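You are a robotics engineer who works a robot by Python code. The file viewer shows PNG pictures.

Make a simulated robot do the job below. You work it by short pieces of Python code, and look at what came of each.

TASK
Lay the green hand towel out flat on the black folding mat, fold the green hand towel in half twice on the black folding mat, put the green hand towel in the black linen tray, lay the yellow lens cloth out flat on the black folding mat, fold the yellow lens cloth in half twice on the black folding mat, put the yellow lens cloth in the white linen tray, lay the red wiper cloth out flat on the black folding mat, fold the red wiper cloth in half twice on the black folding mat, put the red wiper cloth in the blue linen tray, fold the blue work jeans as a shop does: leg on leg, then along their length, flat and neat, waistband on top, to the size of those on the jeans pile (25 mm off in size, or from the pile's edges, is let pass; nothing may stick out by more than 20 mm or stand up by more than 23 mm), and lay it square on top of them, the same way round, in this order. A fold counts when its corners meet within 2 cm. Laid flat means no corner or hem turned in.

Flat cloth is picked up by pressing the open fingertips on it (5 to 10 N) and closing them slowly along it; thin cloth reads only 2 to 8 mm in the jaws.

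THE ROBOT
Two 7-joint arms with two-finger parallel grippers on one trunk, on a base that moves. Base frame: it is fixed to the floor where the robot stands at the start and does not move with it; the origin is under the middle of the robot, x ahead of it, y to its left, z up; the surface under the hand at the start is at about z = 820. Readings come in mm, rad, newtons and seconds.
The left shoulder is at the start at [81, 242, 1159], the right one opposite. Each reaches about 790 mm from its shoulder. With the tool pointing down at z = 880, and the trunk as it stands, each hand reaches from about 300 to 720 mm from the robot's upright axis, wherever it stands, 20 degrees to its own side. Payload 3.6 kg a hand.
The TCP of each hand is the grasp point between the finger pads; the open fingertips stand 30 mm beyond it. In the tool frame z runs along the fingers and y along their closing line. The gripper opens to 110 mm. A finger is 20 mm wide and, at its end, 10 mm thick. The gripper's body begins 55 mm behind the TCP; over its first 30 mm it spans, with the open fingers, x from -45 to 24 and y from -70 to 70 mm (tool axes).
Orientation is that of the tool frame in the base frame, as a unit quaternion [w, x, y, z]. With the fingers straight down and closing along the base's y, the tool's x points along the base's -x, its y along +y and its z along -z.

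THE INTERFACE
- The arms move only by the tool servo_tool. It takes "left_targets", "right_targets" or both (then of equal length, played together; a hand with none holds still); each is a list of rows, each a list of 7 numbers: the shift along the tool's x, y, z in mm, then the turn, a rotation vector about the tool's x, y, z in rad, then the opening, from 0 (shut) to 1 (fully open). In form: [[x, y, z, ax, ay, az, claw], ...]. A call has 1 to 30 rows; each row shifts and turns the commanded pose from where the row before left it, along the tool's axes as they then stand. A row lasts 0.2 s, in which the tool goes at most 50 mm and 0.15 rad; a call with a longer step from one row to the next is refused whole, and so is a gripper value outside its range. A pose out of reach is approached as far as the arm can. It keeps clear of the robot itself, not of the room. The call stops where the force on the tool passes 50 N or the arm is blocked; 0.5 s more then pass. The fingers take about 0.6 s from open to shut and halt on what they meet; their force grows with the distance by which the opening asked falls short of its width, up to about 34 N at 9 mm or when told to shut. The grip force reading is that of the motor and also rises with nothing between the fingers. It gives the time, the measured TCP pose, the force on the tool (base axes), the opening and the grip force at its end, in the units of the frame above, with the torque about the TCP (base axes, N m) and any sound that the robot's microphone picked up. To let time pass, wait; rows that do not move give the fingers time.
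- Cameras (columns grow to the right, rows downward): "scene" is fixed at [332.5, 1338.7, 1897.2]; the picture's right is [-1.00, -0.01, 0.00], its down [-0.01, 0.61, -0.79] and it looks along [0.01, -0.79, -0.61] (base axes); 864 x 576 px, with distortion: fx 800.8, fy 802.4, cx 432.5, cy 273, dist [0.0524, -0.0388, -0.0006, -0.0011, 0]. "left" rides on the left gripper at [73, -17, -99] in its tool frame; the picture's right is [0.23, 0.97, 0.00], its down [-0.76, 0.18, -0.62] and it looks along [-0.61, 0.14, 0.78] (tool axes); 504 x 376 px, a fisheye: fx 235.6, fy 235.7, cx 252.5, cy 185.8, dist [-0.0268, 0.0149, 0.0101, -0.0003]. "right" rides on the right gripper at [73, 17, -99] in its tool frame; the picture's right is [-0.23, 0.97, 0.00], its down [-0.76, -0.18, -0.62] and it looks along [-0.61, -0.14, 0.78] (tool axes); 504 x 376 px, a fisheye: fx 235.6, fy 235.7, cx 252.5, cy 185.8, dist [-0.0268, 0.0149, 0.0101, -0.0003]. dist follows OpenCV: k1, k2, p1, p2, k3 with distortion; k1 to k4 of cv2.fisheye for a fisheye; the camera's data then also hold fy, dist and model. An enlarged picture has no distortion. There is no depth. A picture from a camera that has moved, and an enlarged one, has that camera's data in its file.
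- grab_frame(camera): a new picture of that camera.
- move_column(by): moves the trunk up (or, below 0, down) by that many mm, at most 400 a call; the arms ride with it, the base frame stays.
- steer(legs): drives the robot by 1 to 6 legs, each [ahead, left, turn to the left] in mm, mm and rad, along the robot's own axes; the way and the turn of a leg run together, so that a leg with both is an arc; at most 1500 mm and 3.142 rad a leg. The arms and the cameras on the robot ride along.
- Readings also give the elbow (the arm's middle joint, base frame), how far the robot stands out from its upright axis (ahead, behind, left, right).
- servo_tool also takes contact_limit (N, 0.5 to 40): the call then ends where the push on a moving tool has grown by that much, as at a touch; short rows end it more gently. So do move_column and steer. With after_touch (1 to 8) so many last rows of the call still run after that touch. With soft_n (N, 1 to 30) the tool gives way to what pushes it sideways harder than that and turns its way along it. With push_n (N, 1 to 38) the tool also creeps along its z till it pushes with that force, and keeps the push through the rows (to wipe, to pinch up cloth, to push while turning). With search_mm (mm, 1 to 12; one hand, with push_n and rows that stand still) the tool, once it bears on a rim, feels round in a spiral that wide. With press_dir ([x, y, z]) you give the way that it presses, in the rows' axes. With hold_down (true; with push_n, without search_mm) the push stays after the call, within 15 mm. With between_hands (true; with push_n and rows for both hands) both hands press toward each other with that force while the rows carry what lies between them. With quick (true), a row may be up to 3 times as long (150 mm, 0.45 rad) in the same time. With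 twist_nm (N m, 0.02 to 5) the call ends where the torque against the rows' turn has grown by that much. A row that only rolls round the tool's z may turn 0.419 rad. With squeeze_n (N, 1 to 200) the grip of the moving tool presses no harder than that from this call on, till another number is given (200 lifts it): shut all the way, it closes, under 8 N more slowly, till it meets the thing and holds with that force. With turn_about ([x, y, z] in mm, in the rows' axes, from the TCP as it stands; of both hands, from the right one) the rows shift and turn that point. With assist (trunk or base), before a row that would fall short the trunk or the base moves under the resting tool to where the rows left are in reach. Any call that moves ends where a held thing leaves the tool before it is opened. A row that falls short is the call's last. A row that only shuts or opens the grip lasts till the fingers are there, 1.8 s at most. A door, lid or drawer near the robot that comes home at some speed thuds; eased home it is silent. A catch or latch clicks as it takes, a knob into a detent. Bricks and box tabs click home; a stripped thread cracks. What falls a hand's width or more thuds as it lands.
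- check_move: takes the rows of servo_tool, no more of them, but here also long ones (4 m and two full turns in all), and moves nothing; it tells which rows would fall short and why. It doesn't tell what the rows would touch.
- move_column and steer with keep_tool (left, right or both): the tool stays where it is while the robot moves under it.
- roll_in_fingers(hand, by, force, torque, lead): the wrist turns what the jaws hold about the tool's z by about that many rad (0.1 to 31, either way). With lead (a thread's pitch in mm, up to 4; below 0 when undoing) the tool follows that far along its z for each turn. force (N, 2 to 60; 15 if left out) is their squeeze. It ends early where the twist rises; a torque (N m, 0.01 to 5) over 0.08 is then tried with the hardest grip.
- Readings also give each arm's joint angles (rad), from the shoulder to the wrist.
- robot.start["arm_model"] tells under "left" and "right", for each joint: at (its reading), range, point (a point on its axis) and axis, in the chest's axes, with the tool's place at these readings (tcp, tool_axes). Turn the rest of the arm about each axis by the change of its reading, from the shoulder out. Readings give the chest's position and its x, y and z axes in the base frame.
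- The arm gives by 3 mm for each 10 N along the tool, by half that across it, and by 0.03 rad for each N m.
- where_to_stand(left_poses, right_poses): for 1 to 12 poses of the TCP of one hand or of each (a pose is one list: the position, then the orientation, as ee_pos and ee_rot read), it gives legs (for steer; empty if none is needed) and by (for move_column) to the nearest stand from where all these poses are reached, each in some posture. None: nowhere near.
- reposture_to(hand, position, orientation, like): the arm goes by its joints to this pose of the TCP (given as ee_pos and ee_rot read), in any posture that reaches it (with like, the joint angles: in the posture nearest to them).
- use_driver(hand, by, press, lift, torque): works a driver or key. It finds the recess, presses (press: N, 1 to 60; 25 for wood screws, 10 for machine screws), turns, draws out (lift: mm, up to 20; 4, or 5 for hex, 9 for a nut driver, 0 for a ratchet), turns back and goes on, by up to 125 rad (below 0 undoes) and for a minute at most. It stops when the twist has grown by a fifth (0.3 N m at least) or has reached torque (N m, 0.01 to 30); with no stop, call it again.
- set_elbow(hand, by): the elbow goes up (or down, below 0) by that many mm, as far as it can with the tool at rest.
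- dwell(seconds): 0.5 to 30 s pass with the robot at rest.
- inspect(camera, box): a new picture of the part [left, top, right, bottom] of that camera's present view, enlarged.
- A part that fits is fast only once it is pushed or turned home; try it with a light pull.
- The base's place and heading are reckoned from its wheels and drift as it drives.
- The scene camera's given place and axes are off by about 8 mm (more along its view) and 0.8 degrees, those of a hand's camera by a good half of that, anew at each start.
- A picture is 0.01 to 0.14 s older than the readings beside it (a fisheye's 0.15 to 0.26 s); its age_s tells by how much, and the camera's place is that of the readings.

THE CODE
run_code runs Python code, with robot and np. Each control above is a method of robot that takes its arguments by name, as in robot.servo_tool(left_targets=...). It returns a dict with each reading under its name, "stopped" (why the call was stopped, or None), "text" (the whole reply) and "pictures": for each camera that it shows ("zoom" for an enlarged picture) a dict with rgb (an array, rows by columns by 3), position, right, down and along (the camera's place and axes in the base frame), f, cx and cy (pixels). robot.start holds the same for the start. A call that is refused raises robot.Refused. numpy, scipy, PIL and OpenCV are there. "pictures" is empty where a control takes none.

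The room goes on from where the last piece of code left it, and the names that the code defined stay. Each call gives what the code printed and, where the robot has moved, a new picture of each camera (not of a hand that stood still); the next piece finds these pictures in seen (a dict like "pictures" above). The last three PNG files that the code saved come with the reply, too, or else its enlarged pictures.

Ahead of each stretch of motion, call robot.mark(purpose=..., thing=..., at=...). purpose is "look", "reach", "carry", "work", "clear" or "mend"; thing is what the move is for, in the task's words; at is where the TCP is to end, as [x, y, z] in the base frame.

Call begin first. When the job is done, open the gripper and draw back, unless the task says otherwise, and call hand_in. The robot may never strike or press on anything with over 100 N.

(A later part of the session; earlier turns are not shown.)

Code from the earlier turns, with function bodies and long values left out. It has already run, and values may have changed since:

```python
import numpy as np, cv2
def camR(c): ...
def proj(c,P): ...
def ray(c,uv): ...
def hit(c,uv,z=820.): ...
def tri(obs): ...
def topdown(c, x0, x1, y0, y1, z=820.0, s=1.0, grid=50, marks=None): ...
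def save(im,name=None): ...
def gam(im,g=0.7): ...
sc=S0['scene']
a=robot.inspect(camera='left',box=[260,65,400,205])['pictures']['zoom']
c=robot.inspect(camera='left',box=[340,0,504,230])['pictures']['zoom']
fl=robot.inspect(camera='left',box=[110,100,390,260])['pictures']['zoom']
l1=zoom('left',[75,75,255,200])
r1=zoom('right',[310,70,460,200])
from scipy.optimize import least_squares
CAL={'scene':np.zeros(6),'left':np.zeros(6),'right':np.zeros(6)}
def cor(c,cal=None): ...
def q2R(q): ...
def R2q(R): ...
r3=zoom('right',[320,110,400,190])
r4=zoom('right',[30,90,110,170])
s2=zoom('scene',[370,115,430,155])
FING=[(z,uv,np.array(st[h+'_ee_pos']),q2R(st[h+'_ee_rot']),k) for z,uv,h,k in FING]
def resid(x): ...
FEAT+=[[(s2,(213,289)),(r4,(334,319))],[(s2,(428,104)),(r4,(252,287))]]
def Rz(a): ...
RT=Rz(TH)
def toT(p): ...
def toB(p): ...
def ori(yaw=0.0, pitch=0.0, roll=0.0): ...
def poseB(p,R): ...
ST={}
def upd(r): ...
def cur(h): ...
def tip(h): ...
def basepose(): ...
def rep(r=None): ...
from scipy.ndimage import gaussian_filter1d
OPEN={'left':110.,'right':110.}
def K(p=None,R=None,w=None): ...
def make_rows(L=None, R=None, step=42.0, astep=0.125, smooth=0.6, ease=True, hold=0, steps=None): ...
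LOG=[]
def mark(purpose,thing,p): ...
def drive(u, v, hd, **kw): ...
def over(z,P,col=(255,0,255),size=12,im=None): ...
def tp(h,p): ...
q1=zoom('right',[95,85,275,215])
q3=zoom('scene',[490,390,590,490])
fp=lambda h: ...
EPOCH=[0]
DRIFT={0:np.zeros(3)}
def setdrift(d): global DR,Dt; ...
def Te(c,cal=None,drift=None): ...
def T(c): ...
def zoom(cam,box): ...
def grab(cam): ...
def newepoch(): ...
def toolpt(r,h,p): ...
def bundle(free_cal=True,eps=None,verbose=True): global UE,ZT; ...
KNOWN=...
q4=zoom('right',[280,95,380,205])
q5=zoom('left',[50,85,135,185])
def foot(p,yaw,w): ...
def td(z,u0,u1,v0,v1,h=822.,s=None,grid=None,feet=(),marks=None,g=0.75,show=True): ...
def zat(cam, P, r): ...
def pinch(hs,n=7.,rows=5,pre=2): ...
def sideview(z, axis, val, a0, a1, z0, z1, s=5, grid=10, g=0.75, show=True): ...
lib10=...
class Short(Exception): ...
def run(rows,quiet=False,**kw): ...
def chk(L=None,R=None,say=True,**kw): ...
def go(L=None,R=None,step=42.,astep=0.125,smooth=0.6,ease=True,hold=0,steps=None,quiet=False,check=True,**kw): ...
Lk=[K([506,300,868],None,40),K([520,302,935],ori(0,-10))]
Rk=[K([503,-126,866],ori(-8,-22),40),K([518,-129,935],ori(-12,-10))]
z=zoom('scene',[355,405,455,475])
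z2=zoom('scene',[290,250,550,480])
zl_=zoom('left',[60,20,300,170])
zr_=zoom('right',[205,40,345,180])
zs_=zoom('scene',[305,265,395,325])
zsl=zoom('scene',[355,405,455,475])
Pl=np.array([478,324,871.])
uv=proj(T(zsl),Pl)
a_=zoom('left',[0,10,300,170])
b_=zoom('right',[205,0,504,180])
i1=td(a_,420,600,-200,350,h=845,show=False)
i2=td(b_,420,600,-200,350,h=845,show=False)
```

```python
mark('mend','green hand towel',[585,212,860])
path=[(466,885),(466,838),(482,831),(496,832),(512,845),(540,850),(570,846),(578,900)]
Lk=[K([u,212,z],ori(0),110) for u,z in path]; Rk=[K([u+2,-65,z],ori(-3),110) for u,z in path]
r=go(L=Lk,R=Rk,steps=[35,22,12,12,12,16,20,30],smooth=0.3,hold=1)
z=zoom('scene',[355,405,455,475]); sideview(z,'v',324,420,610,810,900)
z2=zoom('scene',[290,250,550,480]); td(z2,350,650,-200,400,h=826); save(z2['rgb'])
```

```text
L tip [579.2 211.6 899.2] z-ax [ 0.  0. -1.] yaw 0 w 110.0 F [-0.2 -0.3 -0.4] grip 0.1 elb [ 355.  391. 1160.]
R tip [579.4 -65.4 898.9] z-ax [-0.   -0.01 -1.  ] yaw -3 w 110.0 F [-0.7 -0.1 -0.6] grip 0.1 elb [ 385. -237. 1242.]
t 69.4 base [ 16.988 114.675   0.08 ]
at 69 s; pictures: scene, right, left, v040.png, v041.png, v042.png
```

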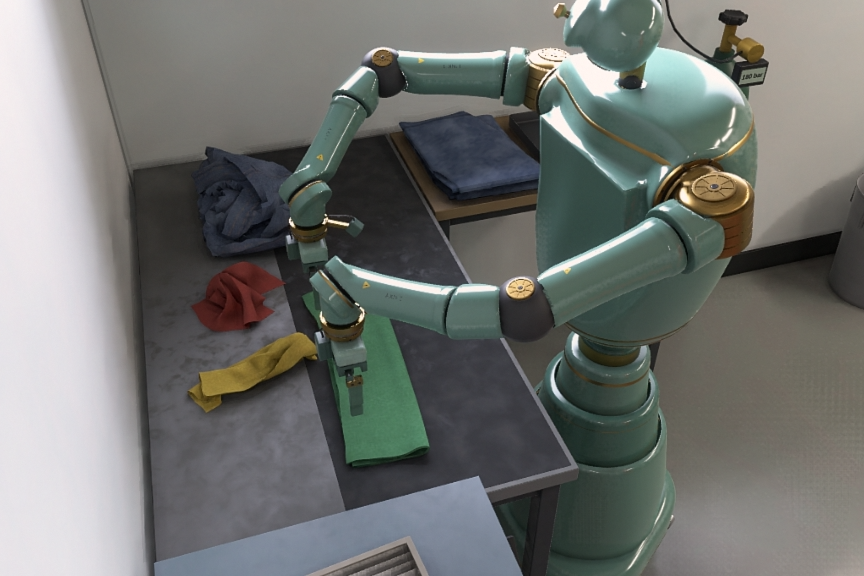

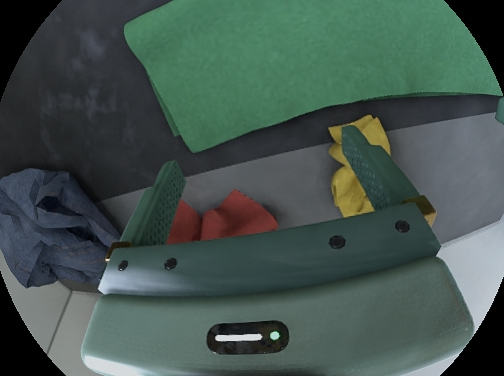

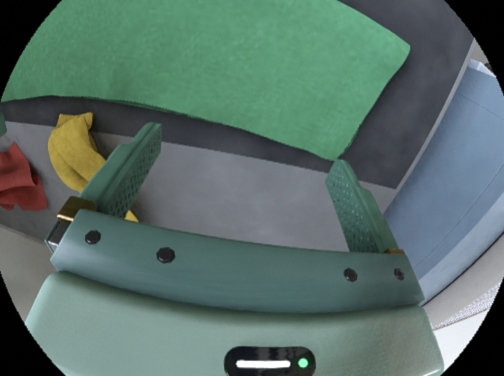

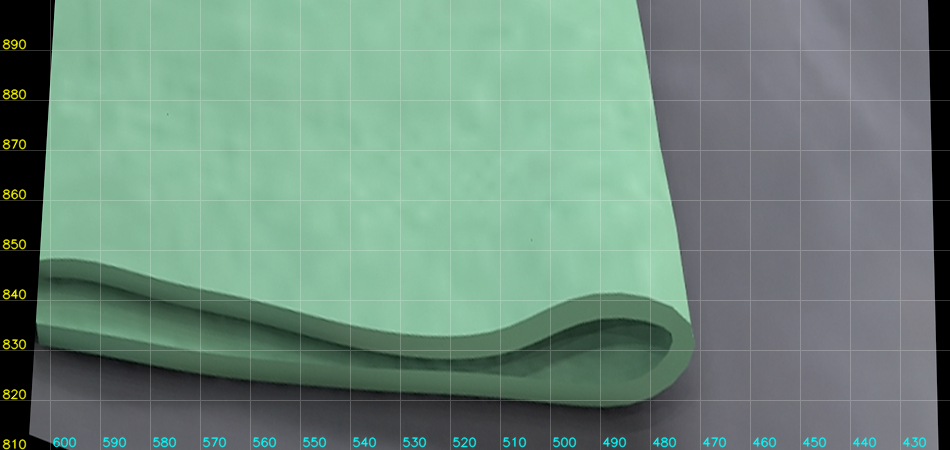

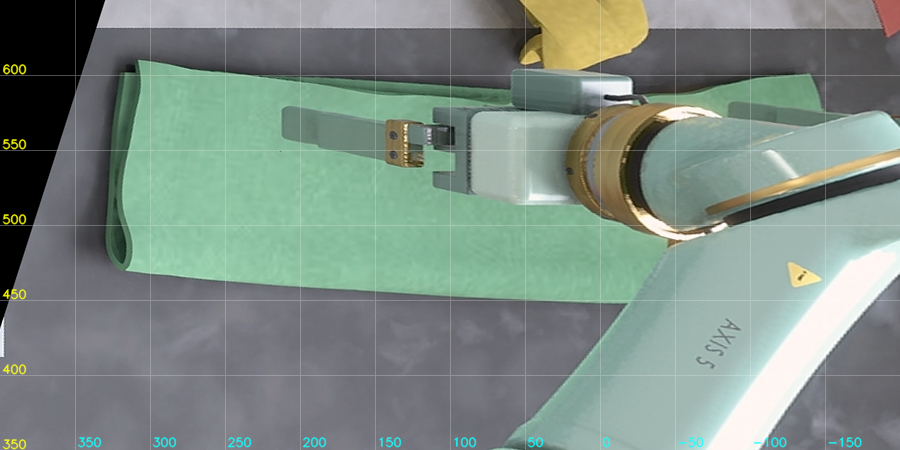

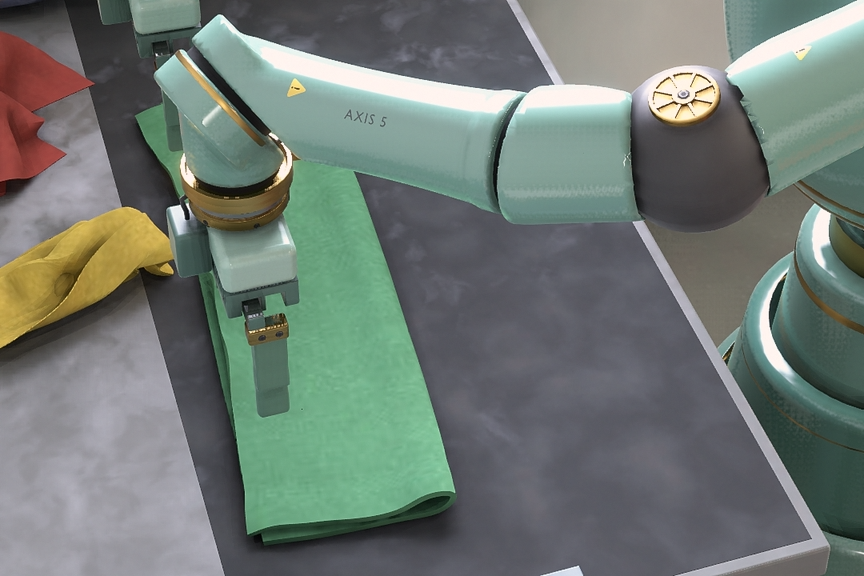

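```python
zl_=zoom('left',[240,20,440,190]); zr_=zoom('right',[100,10,280,170]); zs_=zoom('scene',[325,420,445,480])
td(zl_,440,640,200,360,h=826); td(zr_,420,640,-190,-20,h=826); save(zs_['rgb'])
```

```text
at 69 s; pictures: v043.png, v044.png, v045.png
```

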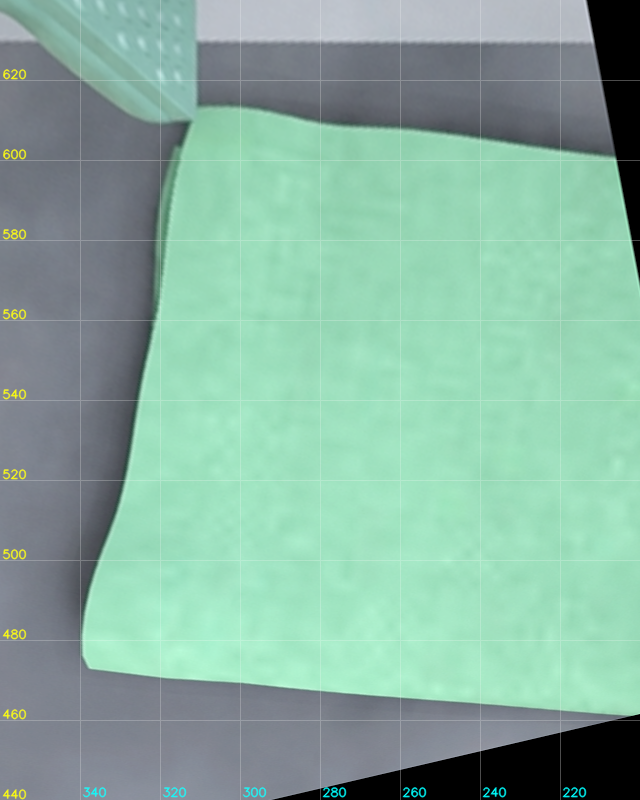

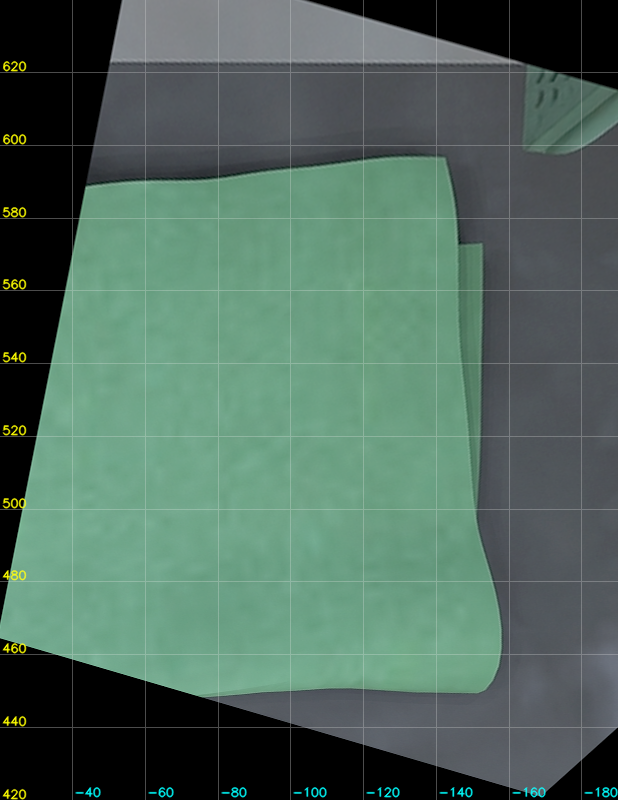

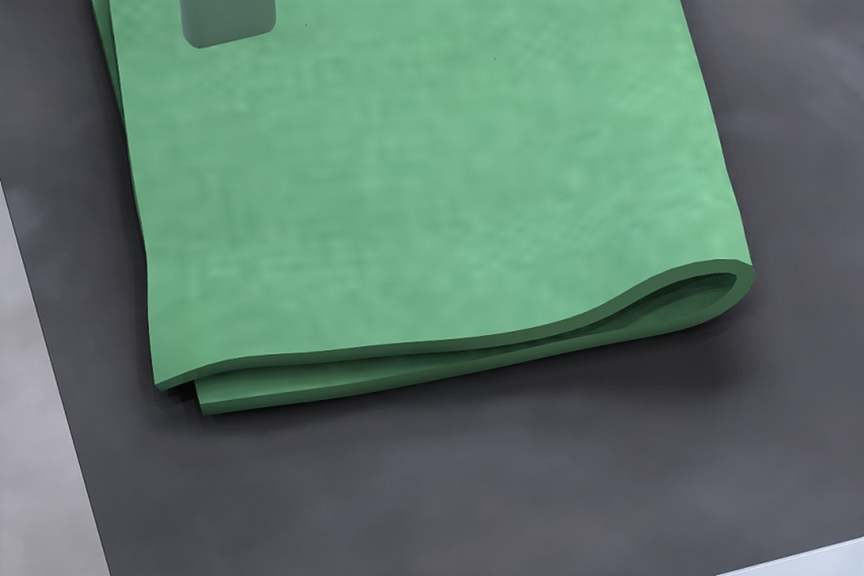

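```python
mark('mend','green hand towel',[566,-128,829])
r=go(R=[K([587,-112,870],ori(-4),40),K([588,-119,827],ori(-4),30)],L=[K([560,260,925]),K([520,320,960],ori(-20))],step=30,quiet=True)
r=pinch(['right'],rows=4)
z=zoom('right',[130,10,330,190]); save(z['rgb'])
```

```text
L tip [519.5 320.5 959.5] z-ax [ 0.  0. -1.] yaw -20 w 110.0 F [0.4 0.1 0.1] grip 0.1 elb [ 314.  525. 1189.]
R tip [ 586.8 -118.1  824.4] z-ax [-0.    0.01 -1.  ] yaw -4 w 2.7 F [1.  0.6 8. ] grip 29.4 elb [ 376. -247. 1194.]
t 73.3 base [ 16.988 114.675   0.08 ]
at 73 s; pictures: scene, right, left, v046.png
```

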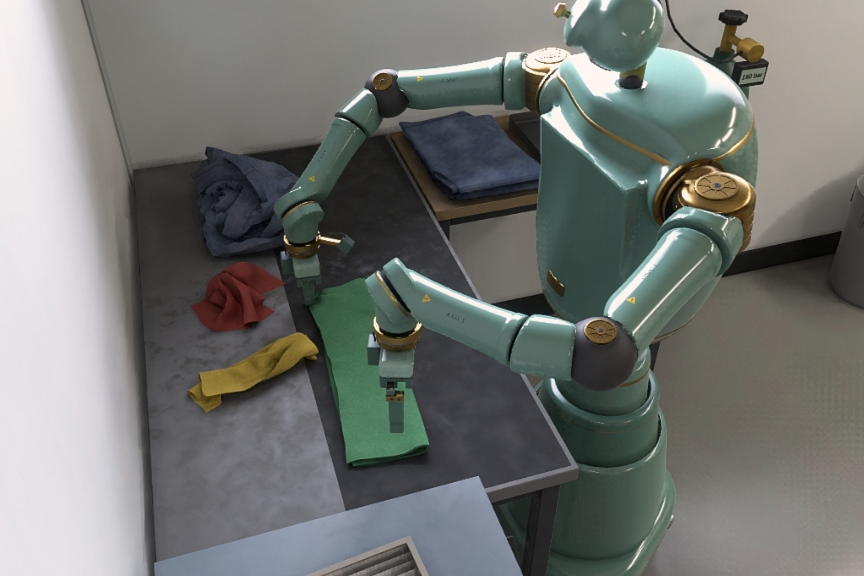

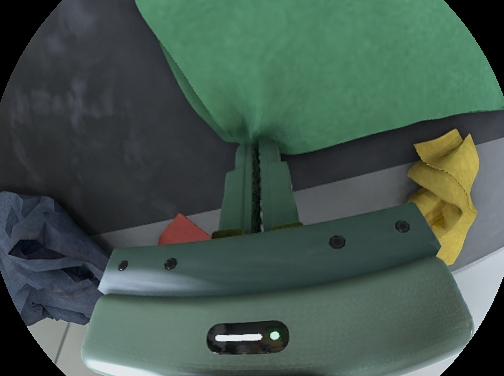

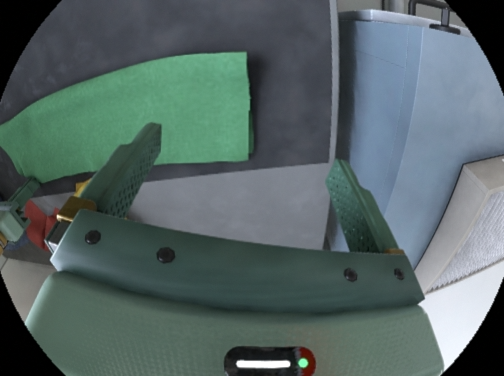

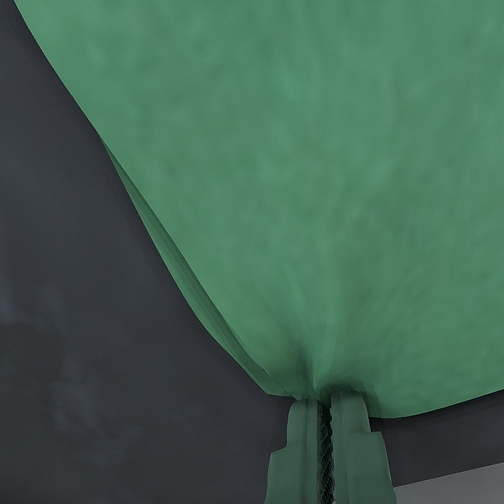

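```python
td(z,480,620,-190,-50,h=826)
r=go(R=[K([570,-122,860]),K([535,-126,892])],step=22)
z=zoom('right',[110,10,330,200]); save(z['rgb'])
z2=zoom('scene',[285,240,405,340]); save(z2['rgb'])
```

```text
L tip [519.9 320.4 959.3] z-ax [ 0.  0. -1.] yaw -20 w 110.0 F [ 1.   0.2 -0.4] grip 0.1 elb [ 314.  525. 1189.]
R tip [ 535.5 -125.1  888.4] z-ax [-0.01  0.01 -1.  ] yaw -4 w 2.8 F [-0.4 -0.6  0. ] grip 29.0 elb [ 347. -300. 1248.]
t 74.8 base [ 16.988 114.675   0.08 ]
at 75 s; pictures: scene, right, v047.png, v048.png, v049.png
```

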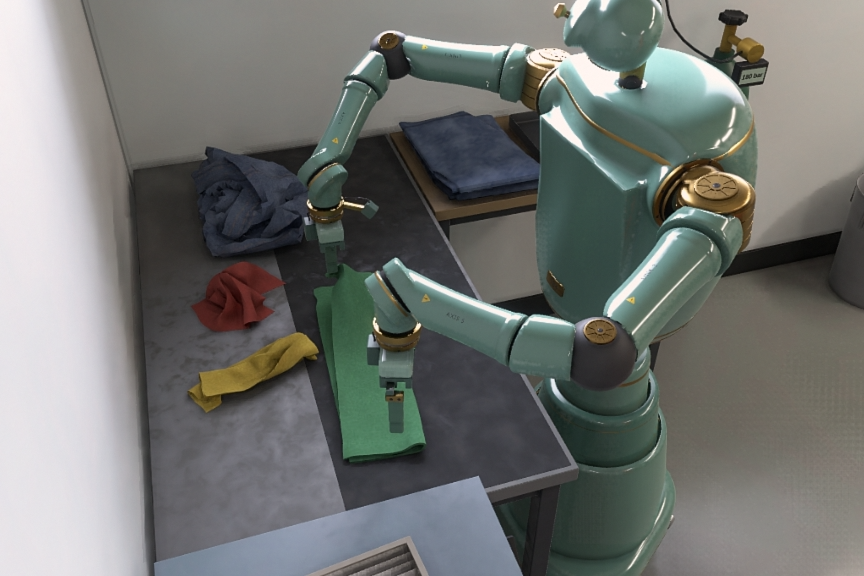

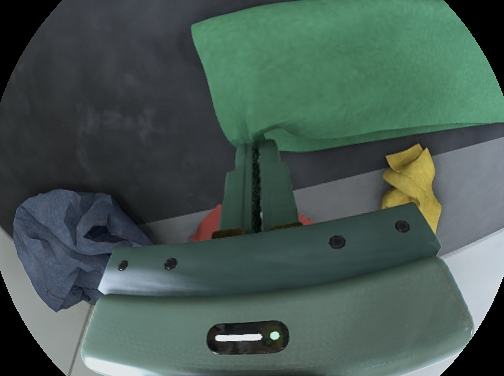

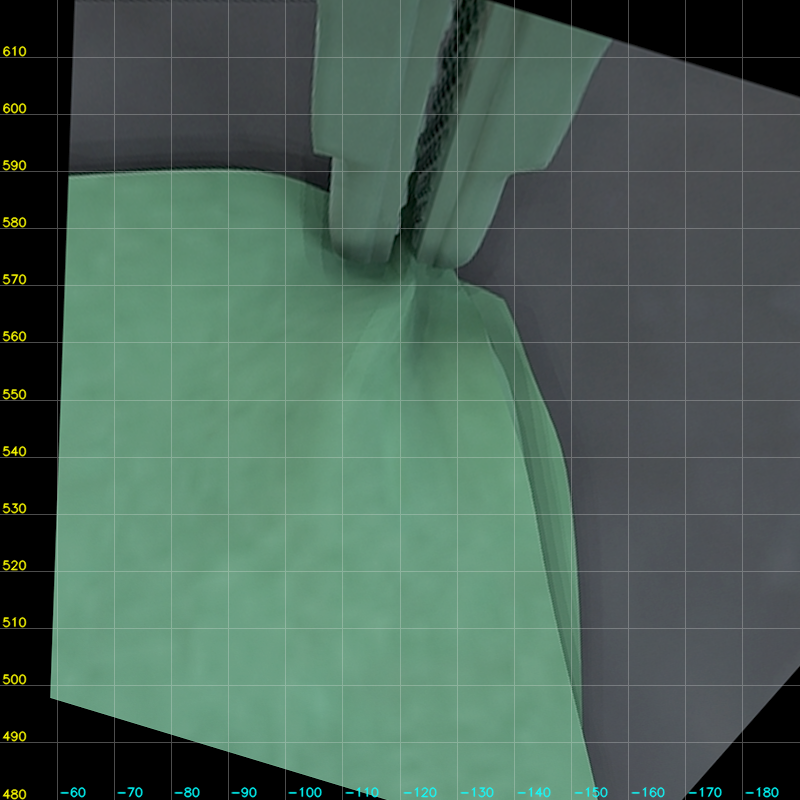

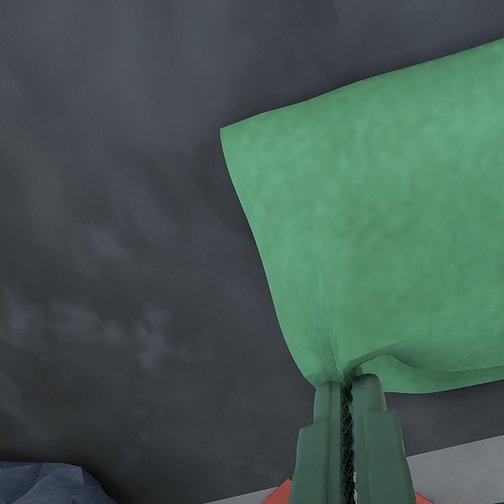

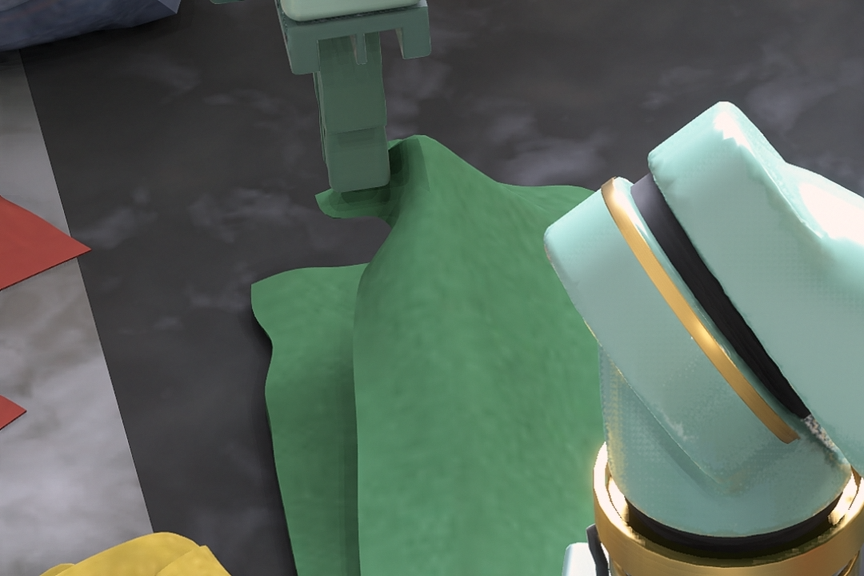

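```python
lc=hit(T(z2),(251,285),824); print(lc); print(hit(T(z2),(316,195),tip('right')[2]-1), tip('right'))
td(z2,400,640,-200,50,h=824)
zl_=zoom('left',[0,30,280,190]); td(zl_,400,640,-180,350,h=826);
```

```text
[ 572.8355 -155.517   824.    ]
[ 551.3424 -119.4285  887.4008] [ 535.4878 -125.1256  888.4008]
at 75 s; pictures: v050.png, v051.png
```

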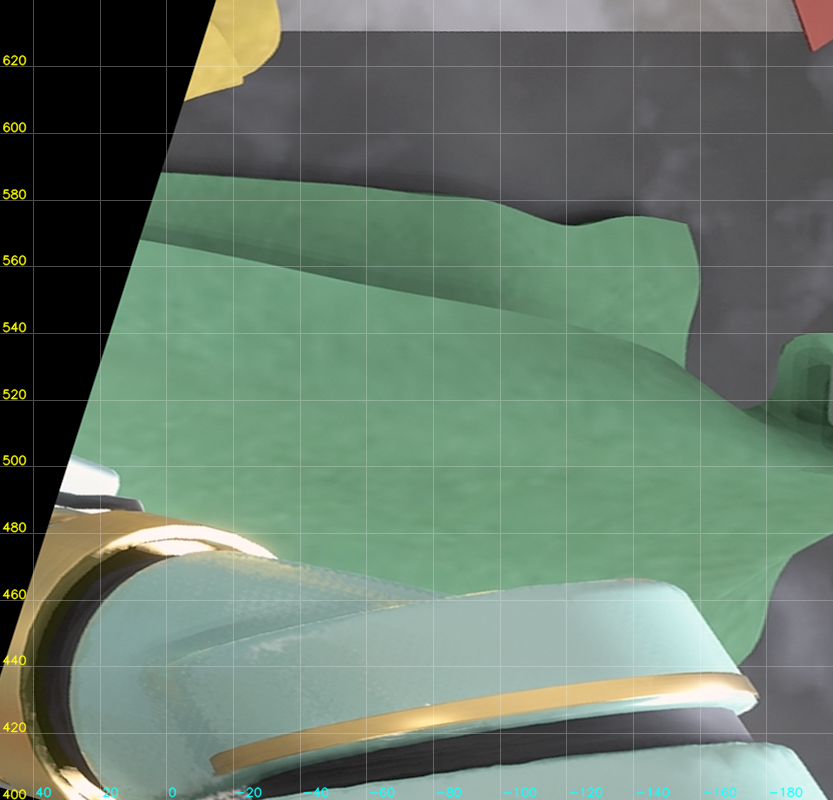

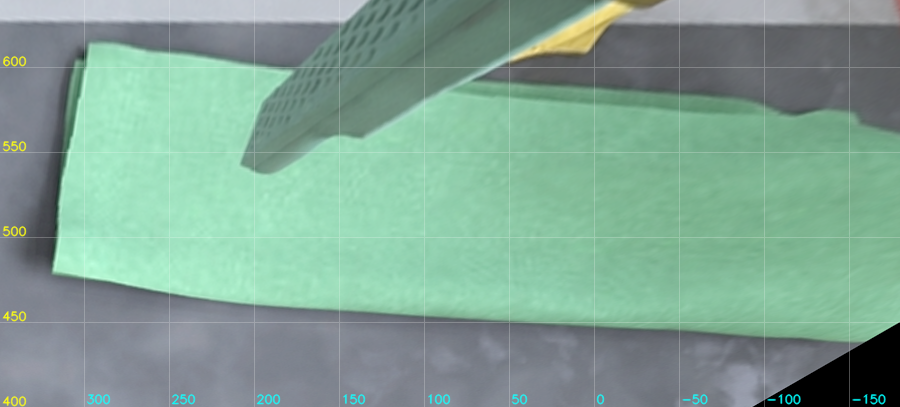

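```python
r=go(R=[K([548,-129,862]),K([561,-131,830])],step=20,quiet=True)
r=go(R=[K([561,-138,829],None,34),K([555,-138,905],None,40)],steps=[8,30],smooth=0.2,ease=False)
zr_=zoom('right',[130,10,330,190]); td(zr_,420,620,-200,-30,h=826)
z2=zoom('scene',[290,250,550,480]); save(z2['rgb'])
zl_=zoom('left',[0,30,280,190]); td(zl_,400,640,-180,350,h=826);
```

```text
L tip [519.8 320.4 959.4] z-ax [ 0.  0. -1.] yaw -20 w 110.0 F [-0.2 -0.5  1.1] grip 0.1 elb [ 314.  525. 1189.]
R tip [ 556.  -137.4  905.3] z-ax [ 0.    0.01 -1.  ] yaw -4 w 39.8 F [-0.3 -0.1  0. ] grip 0.1 elb [ 351. -300. 1249.]
t 77.6 base [ 16.988 114.675   0.08 ]
at 78 s; pictures: scene, right, v052.png, v053.png, v054.png
```

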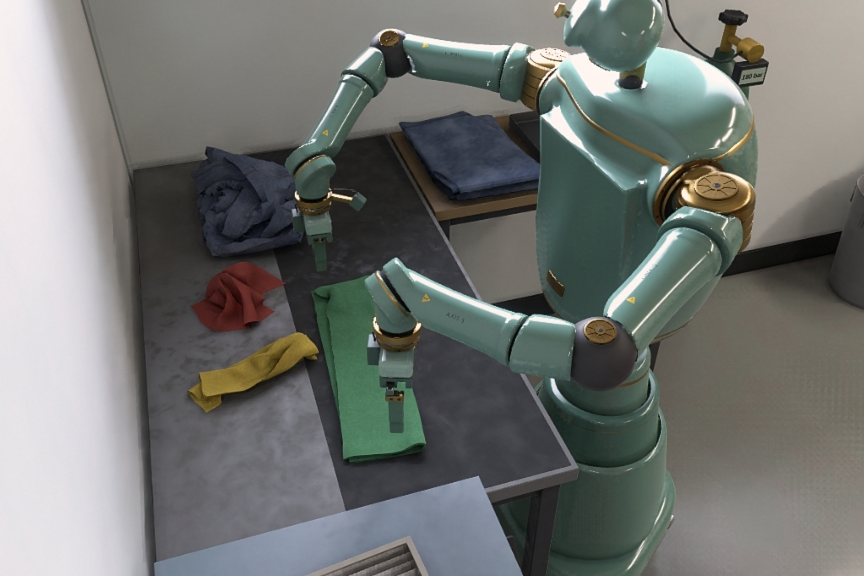

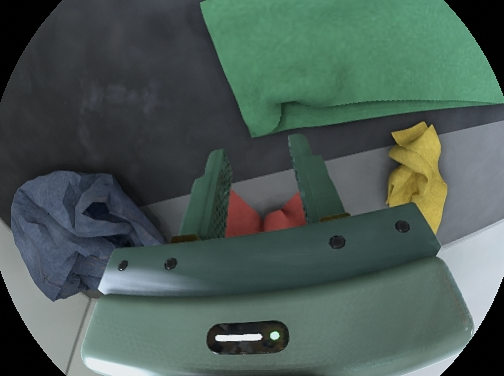

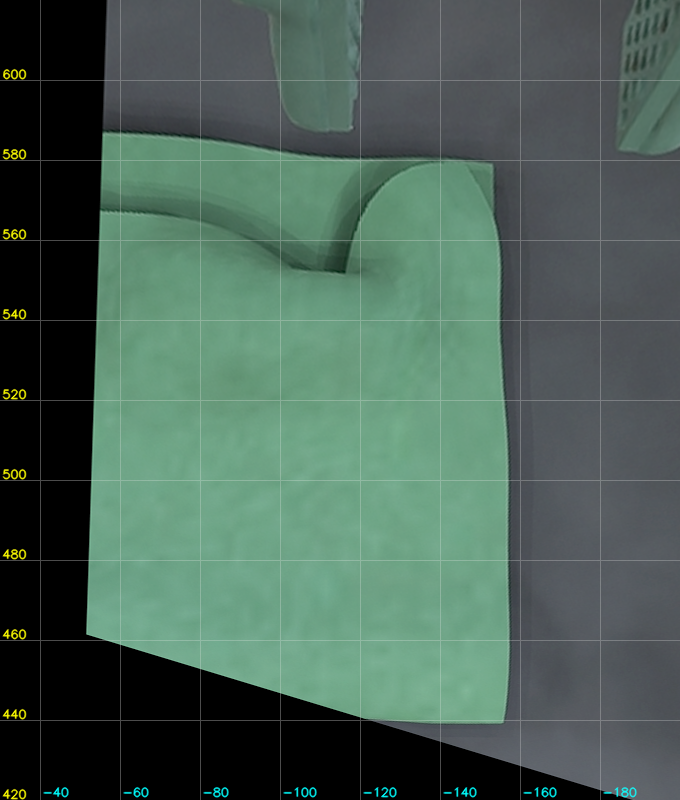

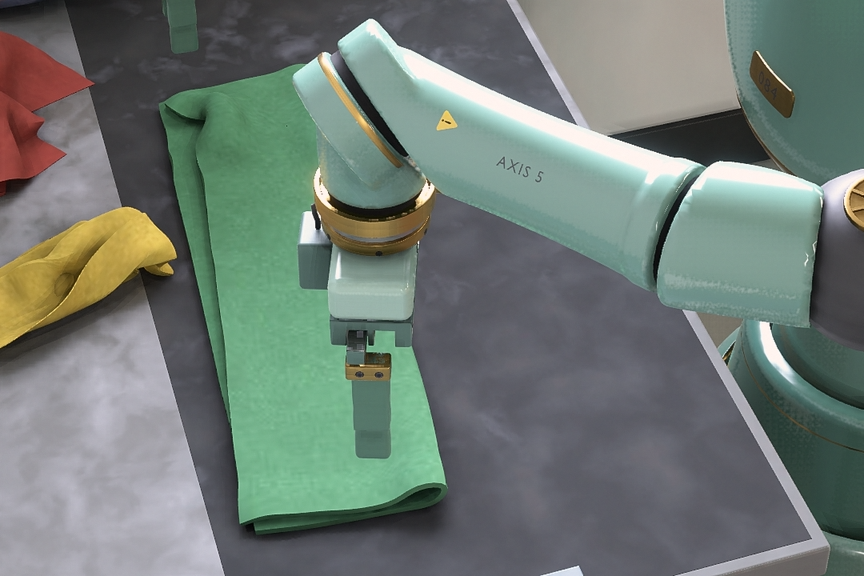

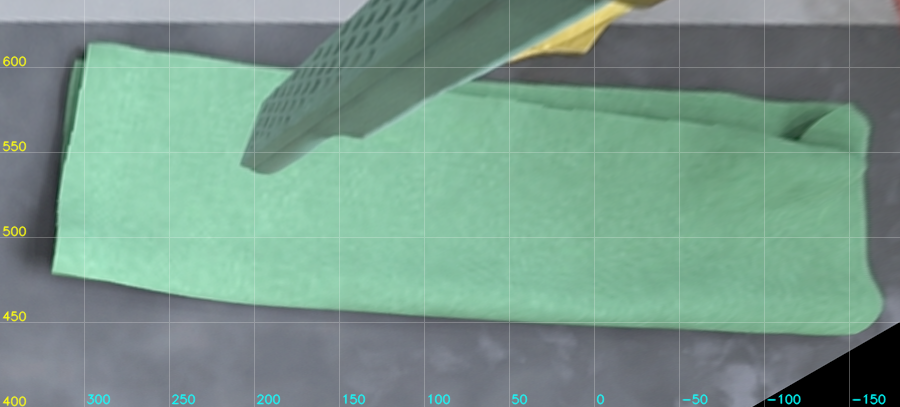

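```python
z2=zoom('scene',[305,270,385,330]); save(z2['rgb'])
z3=zoom('left',[0,120,60,190]); save(z3['rgb'])
z4=zoom('right',[230,70,350,150]); save(z4['rgb'])
```

```text
at 78 s; pictures: v055.png, v056.png, v057.png
```

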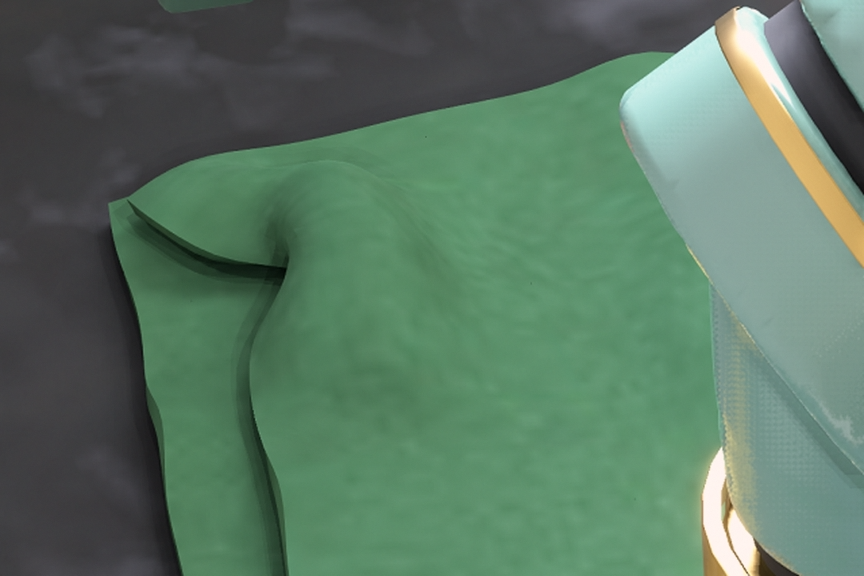

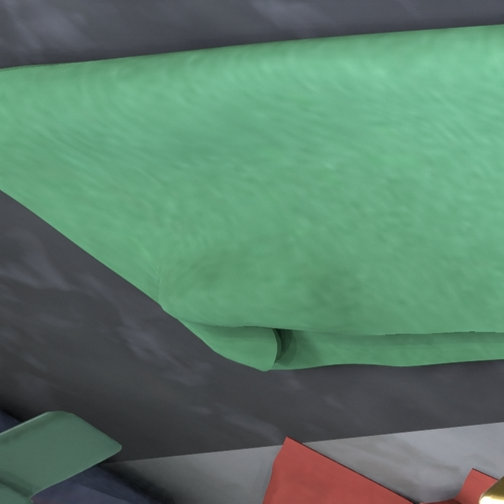

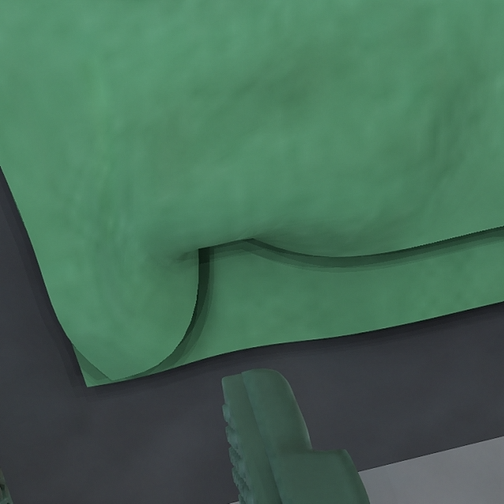

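```python
print('argon foot',hit(T(sc),(672,322),0).round(0),'top',tri([(T(sc),(733,18))]+[(T(sc),(733,18))]) if 0 else '')
for z_ in (1000,1100,1200,1300): print(z_,hit(T(sc),(733,18),z_).round(0))
mark('clear','green hand towel',[430,-130,1060])
r=go(R=[K([520,-135,980]),K([430,-130,1060],ori(-5))],quiet=True)
mark('reach','green hand towel',[515,-125,828])
r=drive(-10,20,-30); newepoch()
gl=zoom('left',[20,0,480,260]); gr=zoom('right',[20,0,480,260])
td(gl,250,900,-500,450,h=821,grid=50); td(gr,-200,700,-850,200,h=821,grid=50);
```

```text
argon foot [-728. -609.    0.] top 
1000 [-843. -817. 1000.]
1100 [-664. -594. 1100.]
1200 [-486. -372. 1200.]
1300 [-307. -149. 1300.]
L tip [ 517.7 -108.5  958.6] z-ax [ 0.  0. -1.] yaw -56 w 110.0 F [ 0.1 -0.1 -0.1] grip 0.0 elb [ 472.  176. 1189.]
R tip [ 182.5 -423.3 1059.4] z-ax [-0.01  0.   -1.  ] yaw -41 w 39.8 F [0.1 1.2 0.3] grip 0.0 elb [ -87. -518. 1330.]
t 81.6 base [-14.261  21.549  -0.54 ]
at 82 s; pictures: scene, right, left, v058.png, v059.png
```

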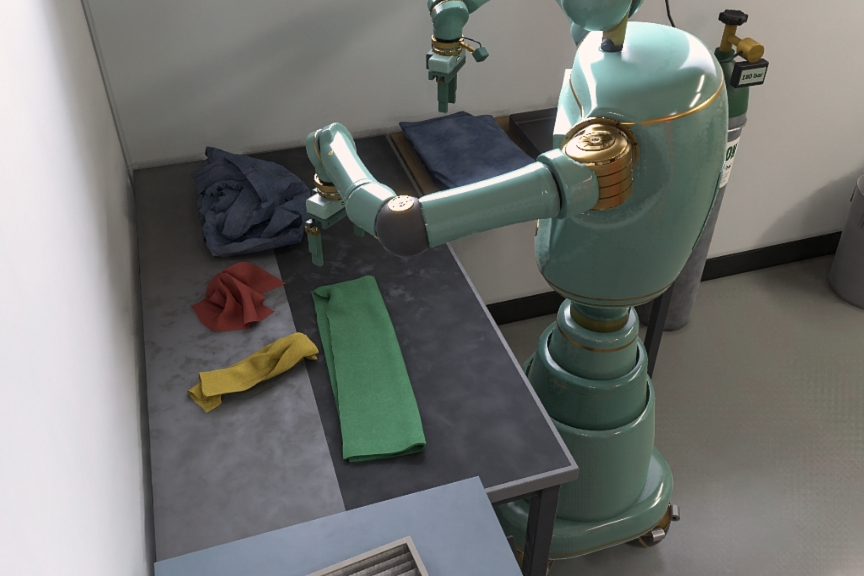

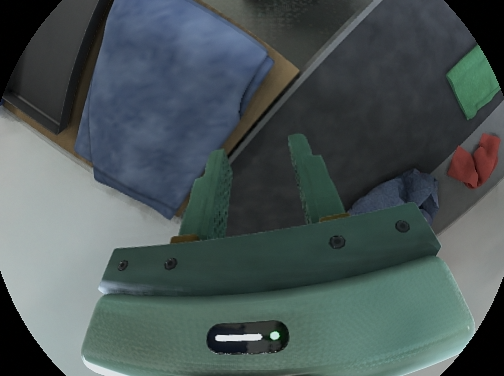

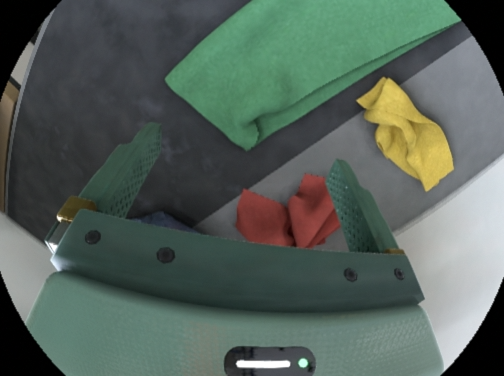

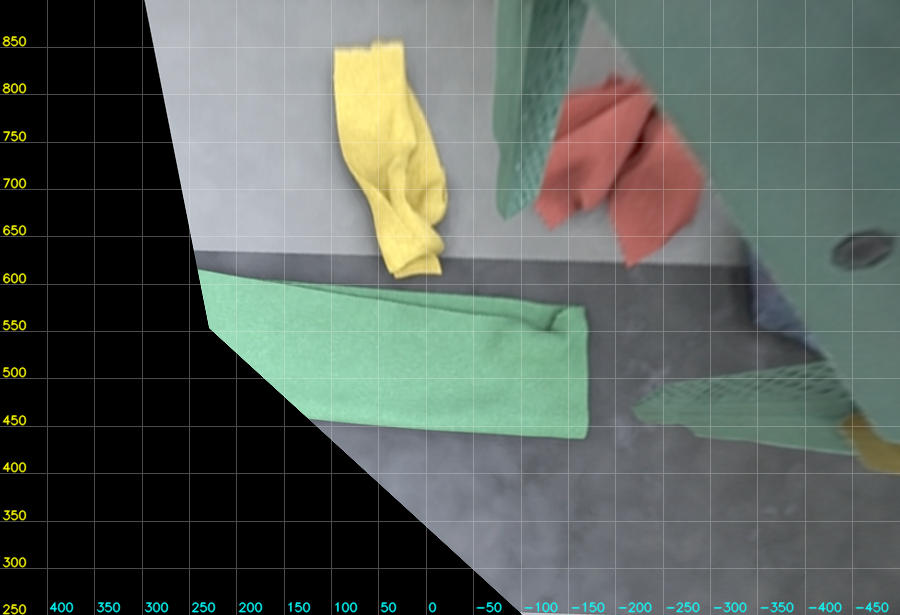

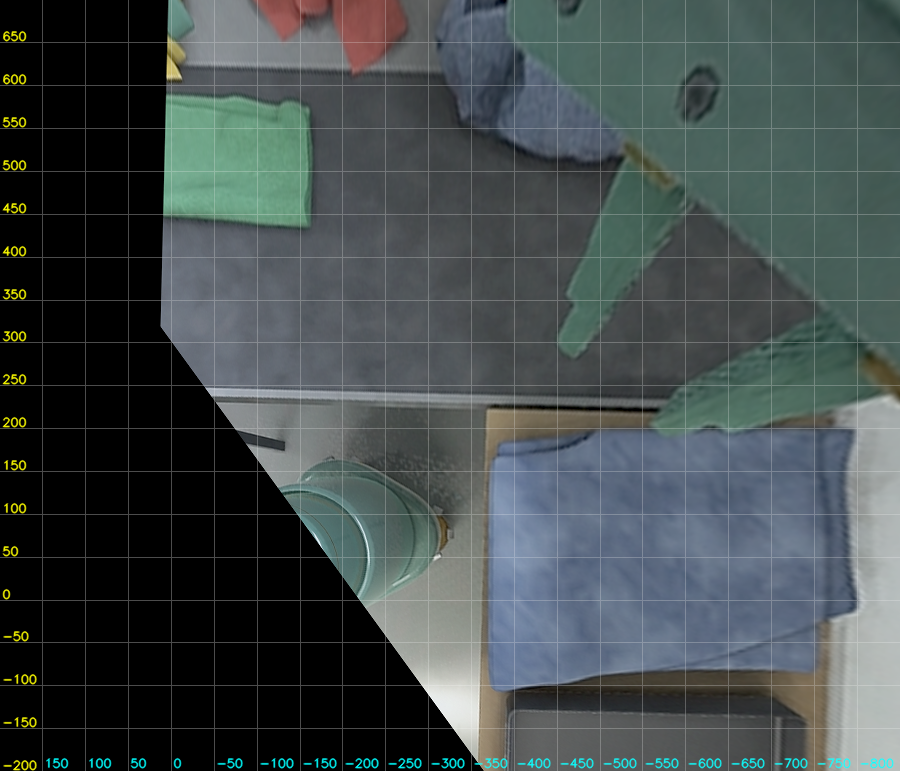

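```python
lib11=r'''
ALL=[]
def zoom(cam,box):
    z=robot.inspect(camera=cam,box=[float(x) for x in box])['pictures']['zoom']; z['cam']=cam; z['ep']=EPOCH[0]; z['st']=dict(ST); ALL.append(z); return z
MAT={'far':630.,'near':256.,'left':420.,'right':-762.}; ZM=[821.]
def edges(z,win=14,which=('far','near','left','right')):
    c=T(z); out=[]; img=np.ascontiguousarray(c['rgb']).astype(np.float32); H,W=img.shape[:2]
    for k in which:
        ts=np.arange(-750,410,15.) if k in('far','near') else np.arange(270,620,12.)
        sgn={'far':1,'near':-1,'left':1,'right':-1}[k]
        ds=np.arange(-win-5,win+5.01,.5)
        for t in ts:
            D,Tt=np.meshgrid(MAT[k]+sgn*ds,t+np.arange(-3,3.1,1.5))
            P=np.stack([D,Tt,np.full_like(D,ZM[0])] if k in('far','near') else [Tt,D,np.full_like(D,ZM[0])],-1)
            uv=proj(c,P).astype(np.float32)
            if uv[...,0].min()<2 or uv[...,1].min()<2 or uv[...,0].max()>W-3 or uv[...,1].max()>H-3: continue
            mmpp=(2*win+10)/np.linalg.norm(uv[2,0]-uv[2,-1])
            if mmpp>2.2: continue
            s=cv2.remap(img,uv[...,0],uv[...,1],cv2.INTER_LINEAR).mean(0)
            g=gaussian_filter1d(s.mean(1),1.2); lg=np.log(g+5); d=np.gradient(lg)
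            i=10+int(np.argmax(d[10:-10]))
            a,b=s[i-9:i-4].mean(0),s[i+4:i+9].mean(0)
            sat=lambda q:(q.max()-q.min())/(q.max()+1e-6)
            if b.mean()/a.mean()<1.25 or b.mean()/a.mean()>2.6 or sat(a)>.22 or sat(b)>.16 or a[1]>a[2]+2 and sat(a)>.1: continue
            if np.ptp(lg[:i-5])>.15: continue
            off=(d[i-1]-d[i+1])/(2*(d[i-1]-2*d[i]+d[i+1])-1e-9)
            dd=MAT[k]+sgn*(ds[i]+.5*np.clip(off,-1,1))
            Q=[dd,t,ZM[0]] if k in('far','near') else [t,dd,ZM[0]]
            out.append((k,proj(c,Q),mmpp))
    return out
EOBS=[]
def addedges(z,win=14,**kw):
    e=edges(z,win,**kw)
    if e: EOBS.append((z,e))
    return {k:sum(1 for q in e if q[0]==k) for k in MAT}
def hits(c,UV,zt):
    if c.get('model') in ('fisheye','radial'): return np.array([hit(c,uv,zt) for uv in UV])
    V=np.c_[(UV[:,0]-c['cx'])/c['f'],(UV[:,1]-c['cy'])/(c.get('fy') or c['f']),np.ones(len(UV))]@camR(c)
    return c['position']+V*((zt-c['position'][2])/V[:,2])[:,None]
def bundle(free_cal=True,eps=None,verbose=True):
    eps=[e for e in DRIFT if e>0] if eps is None else eps
    names=list(MAT)
    def unpack(x):
        cal={'scene':x[0:6],'left':x[6:12],'right':x[12:18]} if free_cal else CAL
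        dr=dict(DRIFT)
        for i,e in enumerate(eps): dr[e]=x[24+3*i:27+3*i]
        return cal,dr
    use=lambda z: free_cal or z.get('ep',0) in eps
    def res(x):
        cal,dr=unpack(x); g,zt=x[18:20]; mat=dict(zip(names,x[20:24])); R=[]; cache={}
        def TT(z):
            if id(z) not in cache: cache[id(z)]=Te(z,cal,dr)
            return cache[id(z)]
        for k,(sp,sr) in {'scene':(6,.010),'left':(4,.006),'right':(4,.006)}.items():
            i={'scene':0,'left':6,'right':12}[k]
            R+=list(x[i:i+3]/sp)+list(x[i+3:i+6]/sr)
        R+=[(g-55)/1.0,(zt-821)/.7]+[(mat[k]-MAT[k])/(20 if free_cal else .01) for k in names]
        if not free_cal: zt=ZM[0]
        for e in eps: R+=list((dr[e]-PRIOR.get(e,dr[e-1]))/[25,25,.03])
        for z,uv,P in KNOWN:
            if not use(z): continue
            d=dr[z.get('ep',0)]; P=RT.T@(Rz(d[2])@P+[d[0],d[1],0])
            zz=TT(z); R+=list((proj(zz,P)-uv)/z['f']*np.linalg.norm(P-zz['position'])/1.0)
        for z,uv,p,Rt,k in (FING if free_cal else []):
            zz=cor(z,cal); P=p+Rt@np.array([k[0],k[1]*g,30]); R+=list((proj(zz,P)-uv)/z['f']*130/0.5)
        for F in FEAT:
            if not any(use(z) for z,_ in F): continue
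            P,_=tri([(TT(z),uv) for z,uv in F])
            for z,uv in F:
                zz=TT(z); R+=list((proj(zz,P)-uv)/z['f']*np.linalg.norm(P-zz['position'])/1.2)
        for z,e in EOBS:
            if not use(z): continue
            P=hits(TT(z),np.array([q[1] for q in e]),zt)
            for k in names:
                m=np.array([q[0]==k for q in e])
                if m.any():
                    rr=(P[m,0 if k in('far','near') else 1]-mat[k])/1.0
                    rr=np.sign(rr)*np.sqrt(2*4*np.log1p(rr**2/8+1e-12))
                    R+=list(rr*np.sqrt(min(1,4/m.sum())))
        return np.array(R)
    x0=np.r_[CAL['scene'],CAL['left'],CAL['right'],56,ZM[0],[MAT[k] for k in names],np.concatenate([DRIFT[e] for e in eps]) if eps else []]
    sol=least_squares(res,x0,x_scale=np.r_[[1,1,1,.002,.002,.002]*3,1,1,1,1,1,1,[1,1,.002]*len(eps)],max_nfev=25)
    cal,dr=unpack(sol.x)
    if free_cal:
        for k in cal: CAL[k]=np.array(cal[k])
        MAT.update(dict(zip(names,map(float,sol.x[20:24])))); ZM[0]=float(sol.x[19])
    DRIFT.update(dr); setdrift(DRIFT[EPOCH[0]])
    if verbose:
        if free_cal: print(CAL,'\n',sol.x[18:20],MAT)
        print({e:DRIFT[e].round(4) for e in eps},'max res',np.abs(sol.fun[24:]).max().round(2),'rms',np.sqrt(np.mean(sol.fun[24:]**2)).round(2))
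    return sol
PRIOR={}
def predict_drift(prev_xyh):
    # the wheels over-count turns by about 3.7 %
    e=EPOCH[0]; d=DRIFT[e-1]; x,y,t=ST['robot x, y, heading']; x0,y0,t0=prev_xyh
    dth=d[2]-0.037*(t-t0); 
    true=Rz(d[2])@np.array([x0,y0,0])+[d[0],d[1],0]+Rz((d[2]+dth)/2)@np.array([x-x0,y-y0,0])
    tr=true-Rz(dth)@np.array([x,y,0])
    DRIFT[e]=np.array([tr[0],tr[1],dth]); PRIOR[e]=DRIFT[e].copy(); setdrift(DRIFT[e])
'''
open('lib.py','a').write(lib11); exec(lib11)
print(DRIFT,EPOCH)
EPOCH[0]=2; predict_drift([-21.2,154.3,0.553]); EPOCH[0]=3; predict_drift([-20.1,112.4,0.428]); print(DRIFT)
new=[zoom('left',[150,100,420,250]),zoom('left',[330,10,480,160]),zoom('left',[0,20,130,220]),zoom('right',[200,0,400,200]),zoom('right',[380,90,500,220])]
sc_edges=[zoom('scene',b_) for b_ in ([250,240,380,520],[430,250,600,500],[380,120,470,270])]
pile_r=zoom('right',[60,0,300,230]); save(pile_r['rgb'])
for z in new+sc_edges+[a,l1,r1,r3,r4,s2,q1,q3,q4,q5,zl_,zr_,a_,b_,z4,pile_r,c,fl]: 
    if isinstance(z,dict): print(z['cam'],z.get('ep',0),addedges(z))
sol=bundle(); rep()
```

```text
{0: array([0., 0., 0.]), 1: array([-3.0322,  1.2533, -0.0207]), 2: array([-3.0322,  1.2533, -0.0207]), 3: array([-3.0322,  1.2533, -0.0207])} [3]
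{0: array([0., 0., 0.]), 1: array([-3.0322,  1.2533, -0.0207]), 2: array([-0.706 ,  1.7601,  0.0069]), 3: array([0.7381, 2.2138, 0.0298])}
left 3 {'far': 20, 'near': 0, 'left': 0, 'right': 0}
left 3 {'far': 17, 'near': 0, 'left': 0, 'right': 0}
left 3 {'far': 13, 'near': 20, 'left': 0, 'right': 0}
right 3 {'far': 0, 'near': 12, 'left': 0, 'right': 0}
right 3 {'far': 16, 'near': 0, 'left': 0, 'right': 0}
scene 3 {'far': 30, 'near': 26, 'left': 5, 'right': 0}
scene 3 {'far': 1, 'near': 39, 'left': 12, 'right': 0}
scene 3 {'far': 0, 'near': 23, 'left': 0, 'right': 6}
left 0 {'far': 11, 'near': 0, 'left': 5, 'right': 0}
left 0 {'far': 24, 'near': 0, 'left': 0, 'right': 0}
right 0 {'far': 20, 'near': 0, 'left': 0, 'right': 0}
right 0 {'far': 7, 'near': 0, 'left': 0, 'right': 0}
right 0 {'far': 0, 'near': 11, 'left': 0, 'right': 10}
scene 0 {'far': 0, 'near': 2, 'left': 0, 'right': 2}
right 1 {'far': 24, 'near': 0, 'left': 0, 'right': 0}
scene 1 {'far': 0, 'near': 2, 'left': 6, 'right': 0}
right 1 {'far': 11, 'near': 0, 'left': 0, 'right': 0}
left 1 {'far': 11, 'near': 0, 'left': 0, 'right': 0}
left 2 {'far': 30, 'near': 0, 'left': 0, 'right': 0}
right 2 {'far': 7, 'near': 0, 'left': 0, 'right': 0}
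left 2 {'far': 26, 'near': 0, 'left': 0, 'right': 0}
right 2 {'far': 23, 'near': 0, 'left': 0, 'right': 0}
right 2 {'far': 2, 'near': 0, 'left': 0, 'right': 0}
right 3 {'far': 0, 'near': 0, 'left': 0, 'right': 0}
left 0 {'far': 19, 'near': 0, 'left': 26, 'right': 0}
left 0 {'far': 28, 'near': 0, 'left': 0, 'right': 0}
{'scene': array([ 2.5672, -1.287 ,  9.6921, -0.0103,  0.004 , -0.0058]), 'left': array([ 2.3739,  0.0344,  3.1512, -0.0053,  0.0027,  0.0058]), 'right': array([-7.5474, -1.0318, -6.8946,  0.0077,  0.0014,  0.004 ])} 
 [ 56.5149 819.3794] {'far': 629.7432200349836, 'near': 253.2240314754063, 'left': 418.53742615421334, 'right': -760.6526893177834}
{1: array([-1.6938, -1.8088, -0.0164]), 2: array([-4.765 ,  0.3746, -0.022 ]), 3: array([-3.6182,  0.743 ,  0.0074])} max res 2.54 rms 0.44
L tip [519.9 -94.1 958.6] z-ax [ 0.  0. -1.] yaw -54 w 110.0 F [ 0.1 -0.1 -0.1] grip 0.0 elb [ 466.  189. 1189.]
R tip [ 193.7 -418.2 1059.4] z-ax [-0.01  0.   -1.  ] yaw -39 w 39.8 F [0.1 1.2 0.3] grip 0.0 elb [ -73. -520. 1330.]
t 81.6 base [-15.519  20.916  -0.512]
at 82 s; pictures: v060.png
```

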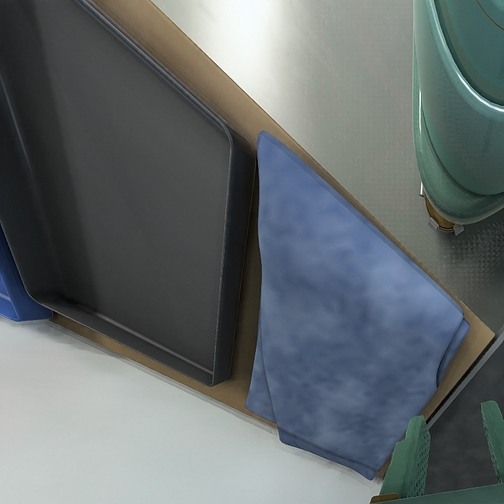

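```python
PRIOR.clear()
tr=zoom('right',[0,0,130,170]); zs=zoom('scene',[480,90,570,160])
td(pile_r,-450,250,-850,-300,h=855,grid=50)
gl=zoom('left',[140,0,330,180]); td(gl,410,620,-190,0,h=827,feet=[([520,-122],0,50)])
z2=zoom('scene',[290,260,470,480]); td(z2,400,650,-200,350,h=827);
```

```text
at 82 s; pictures: v061.png, v062.png, v063.png
```

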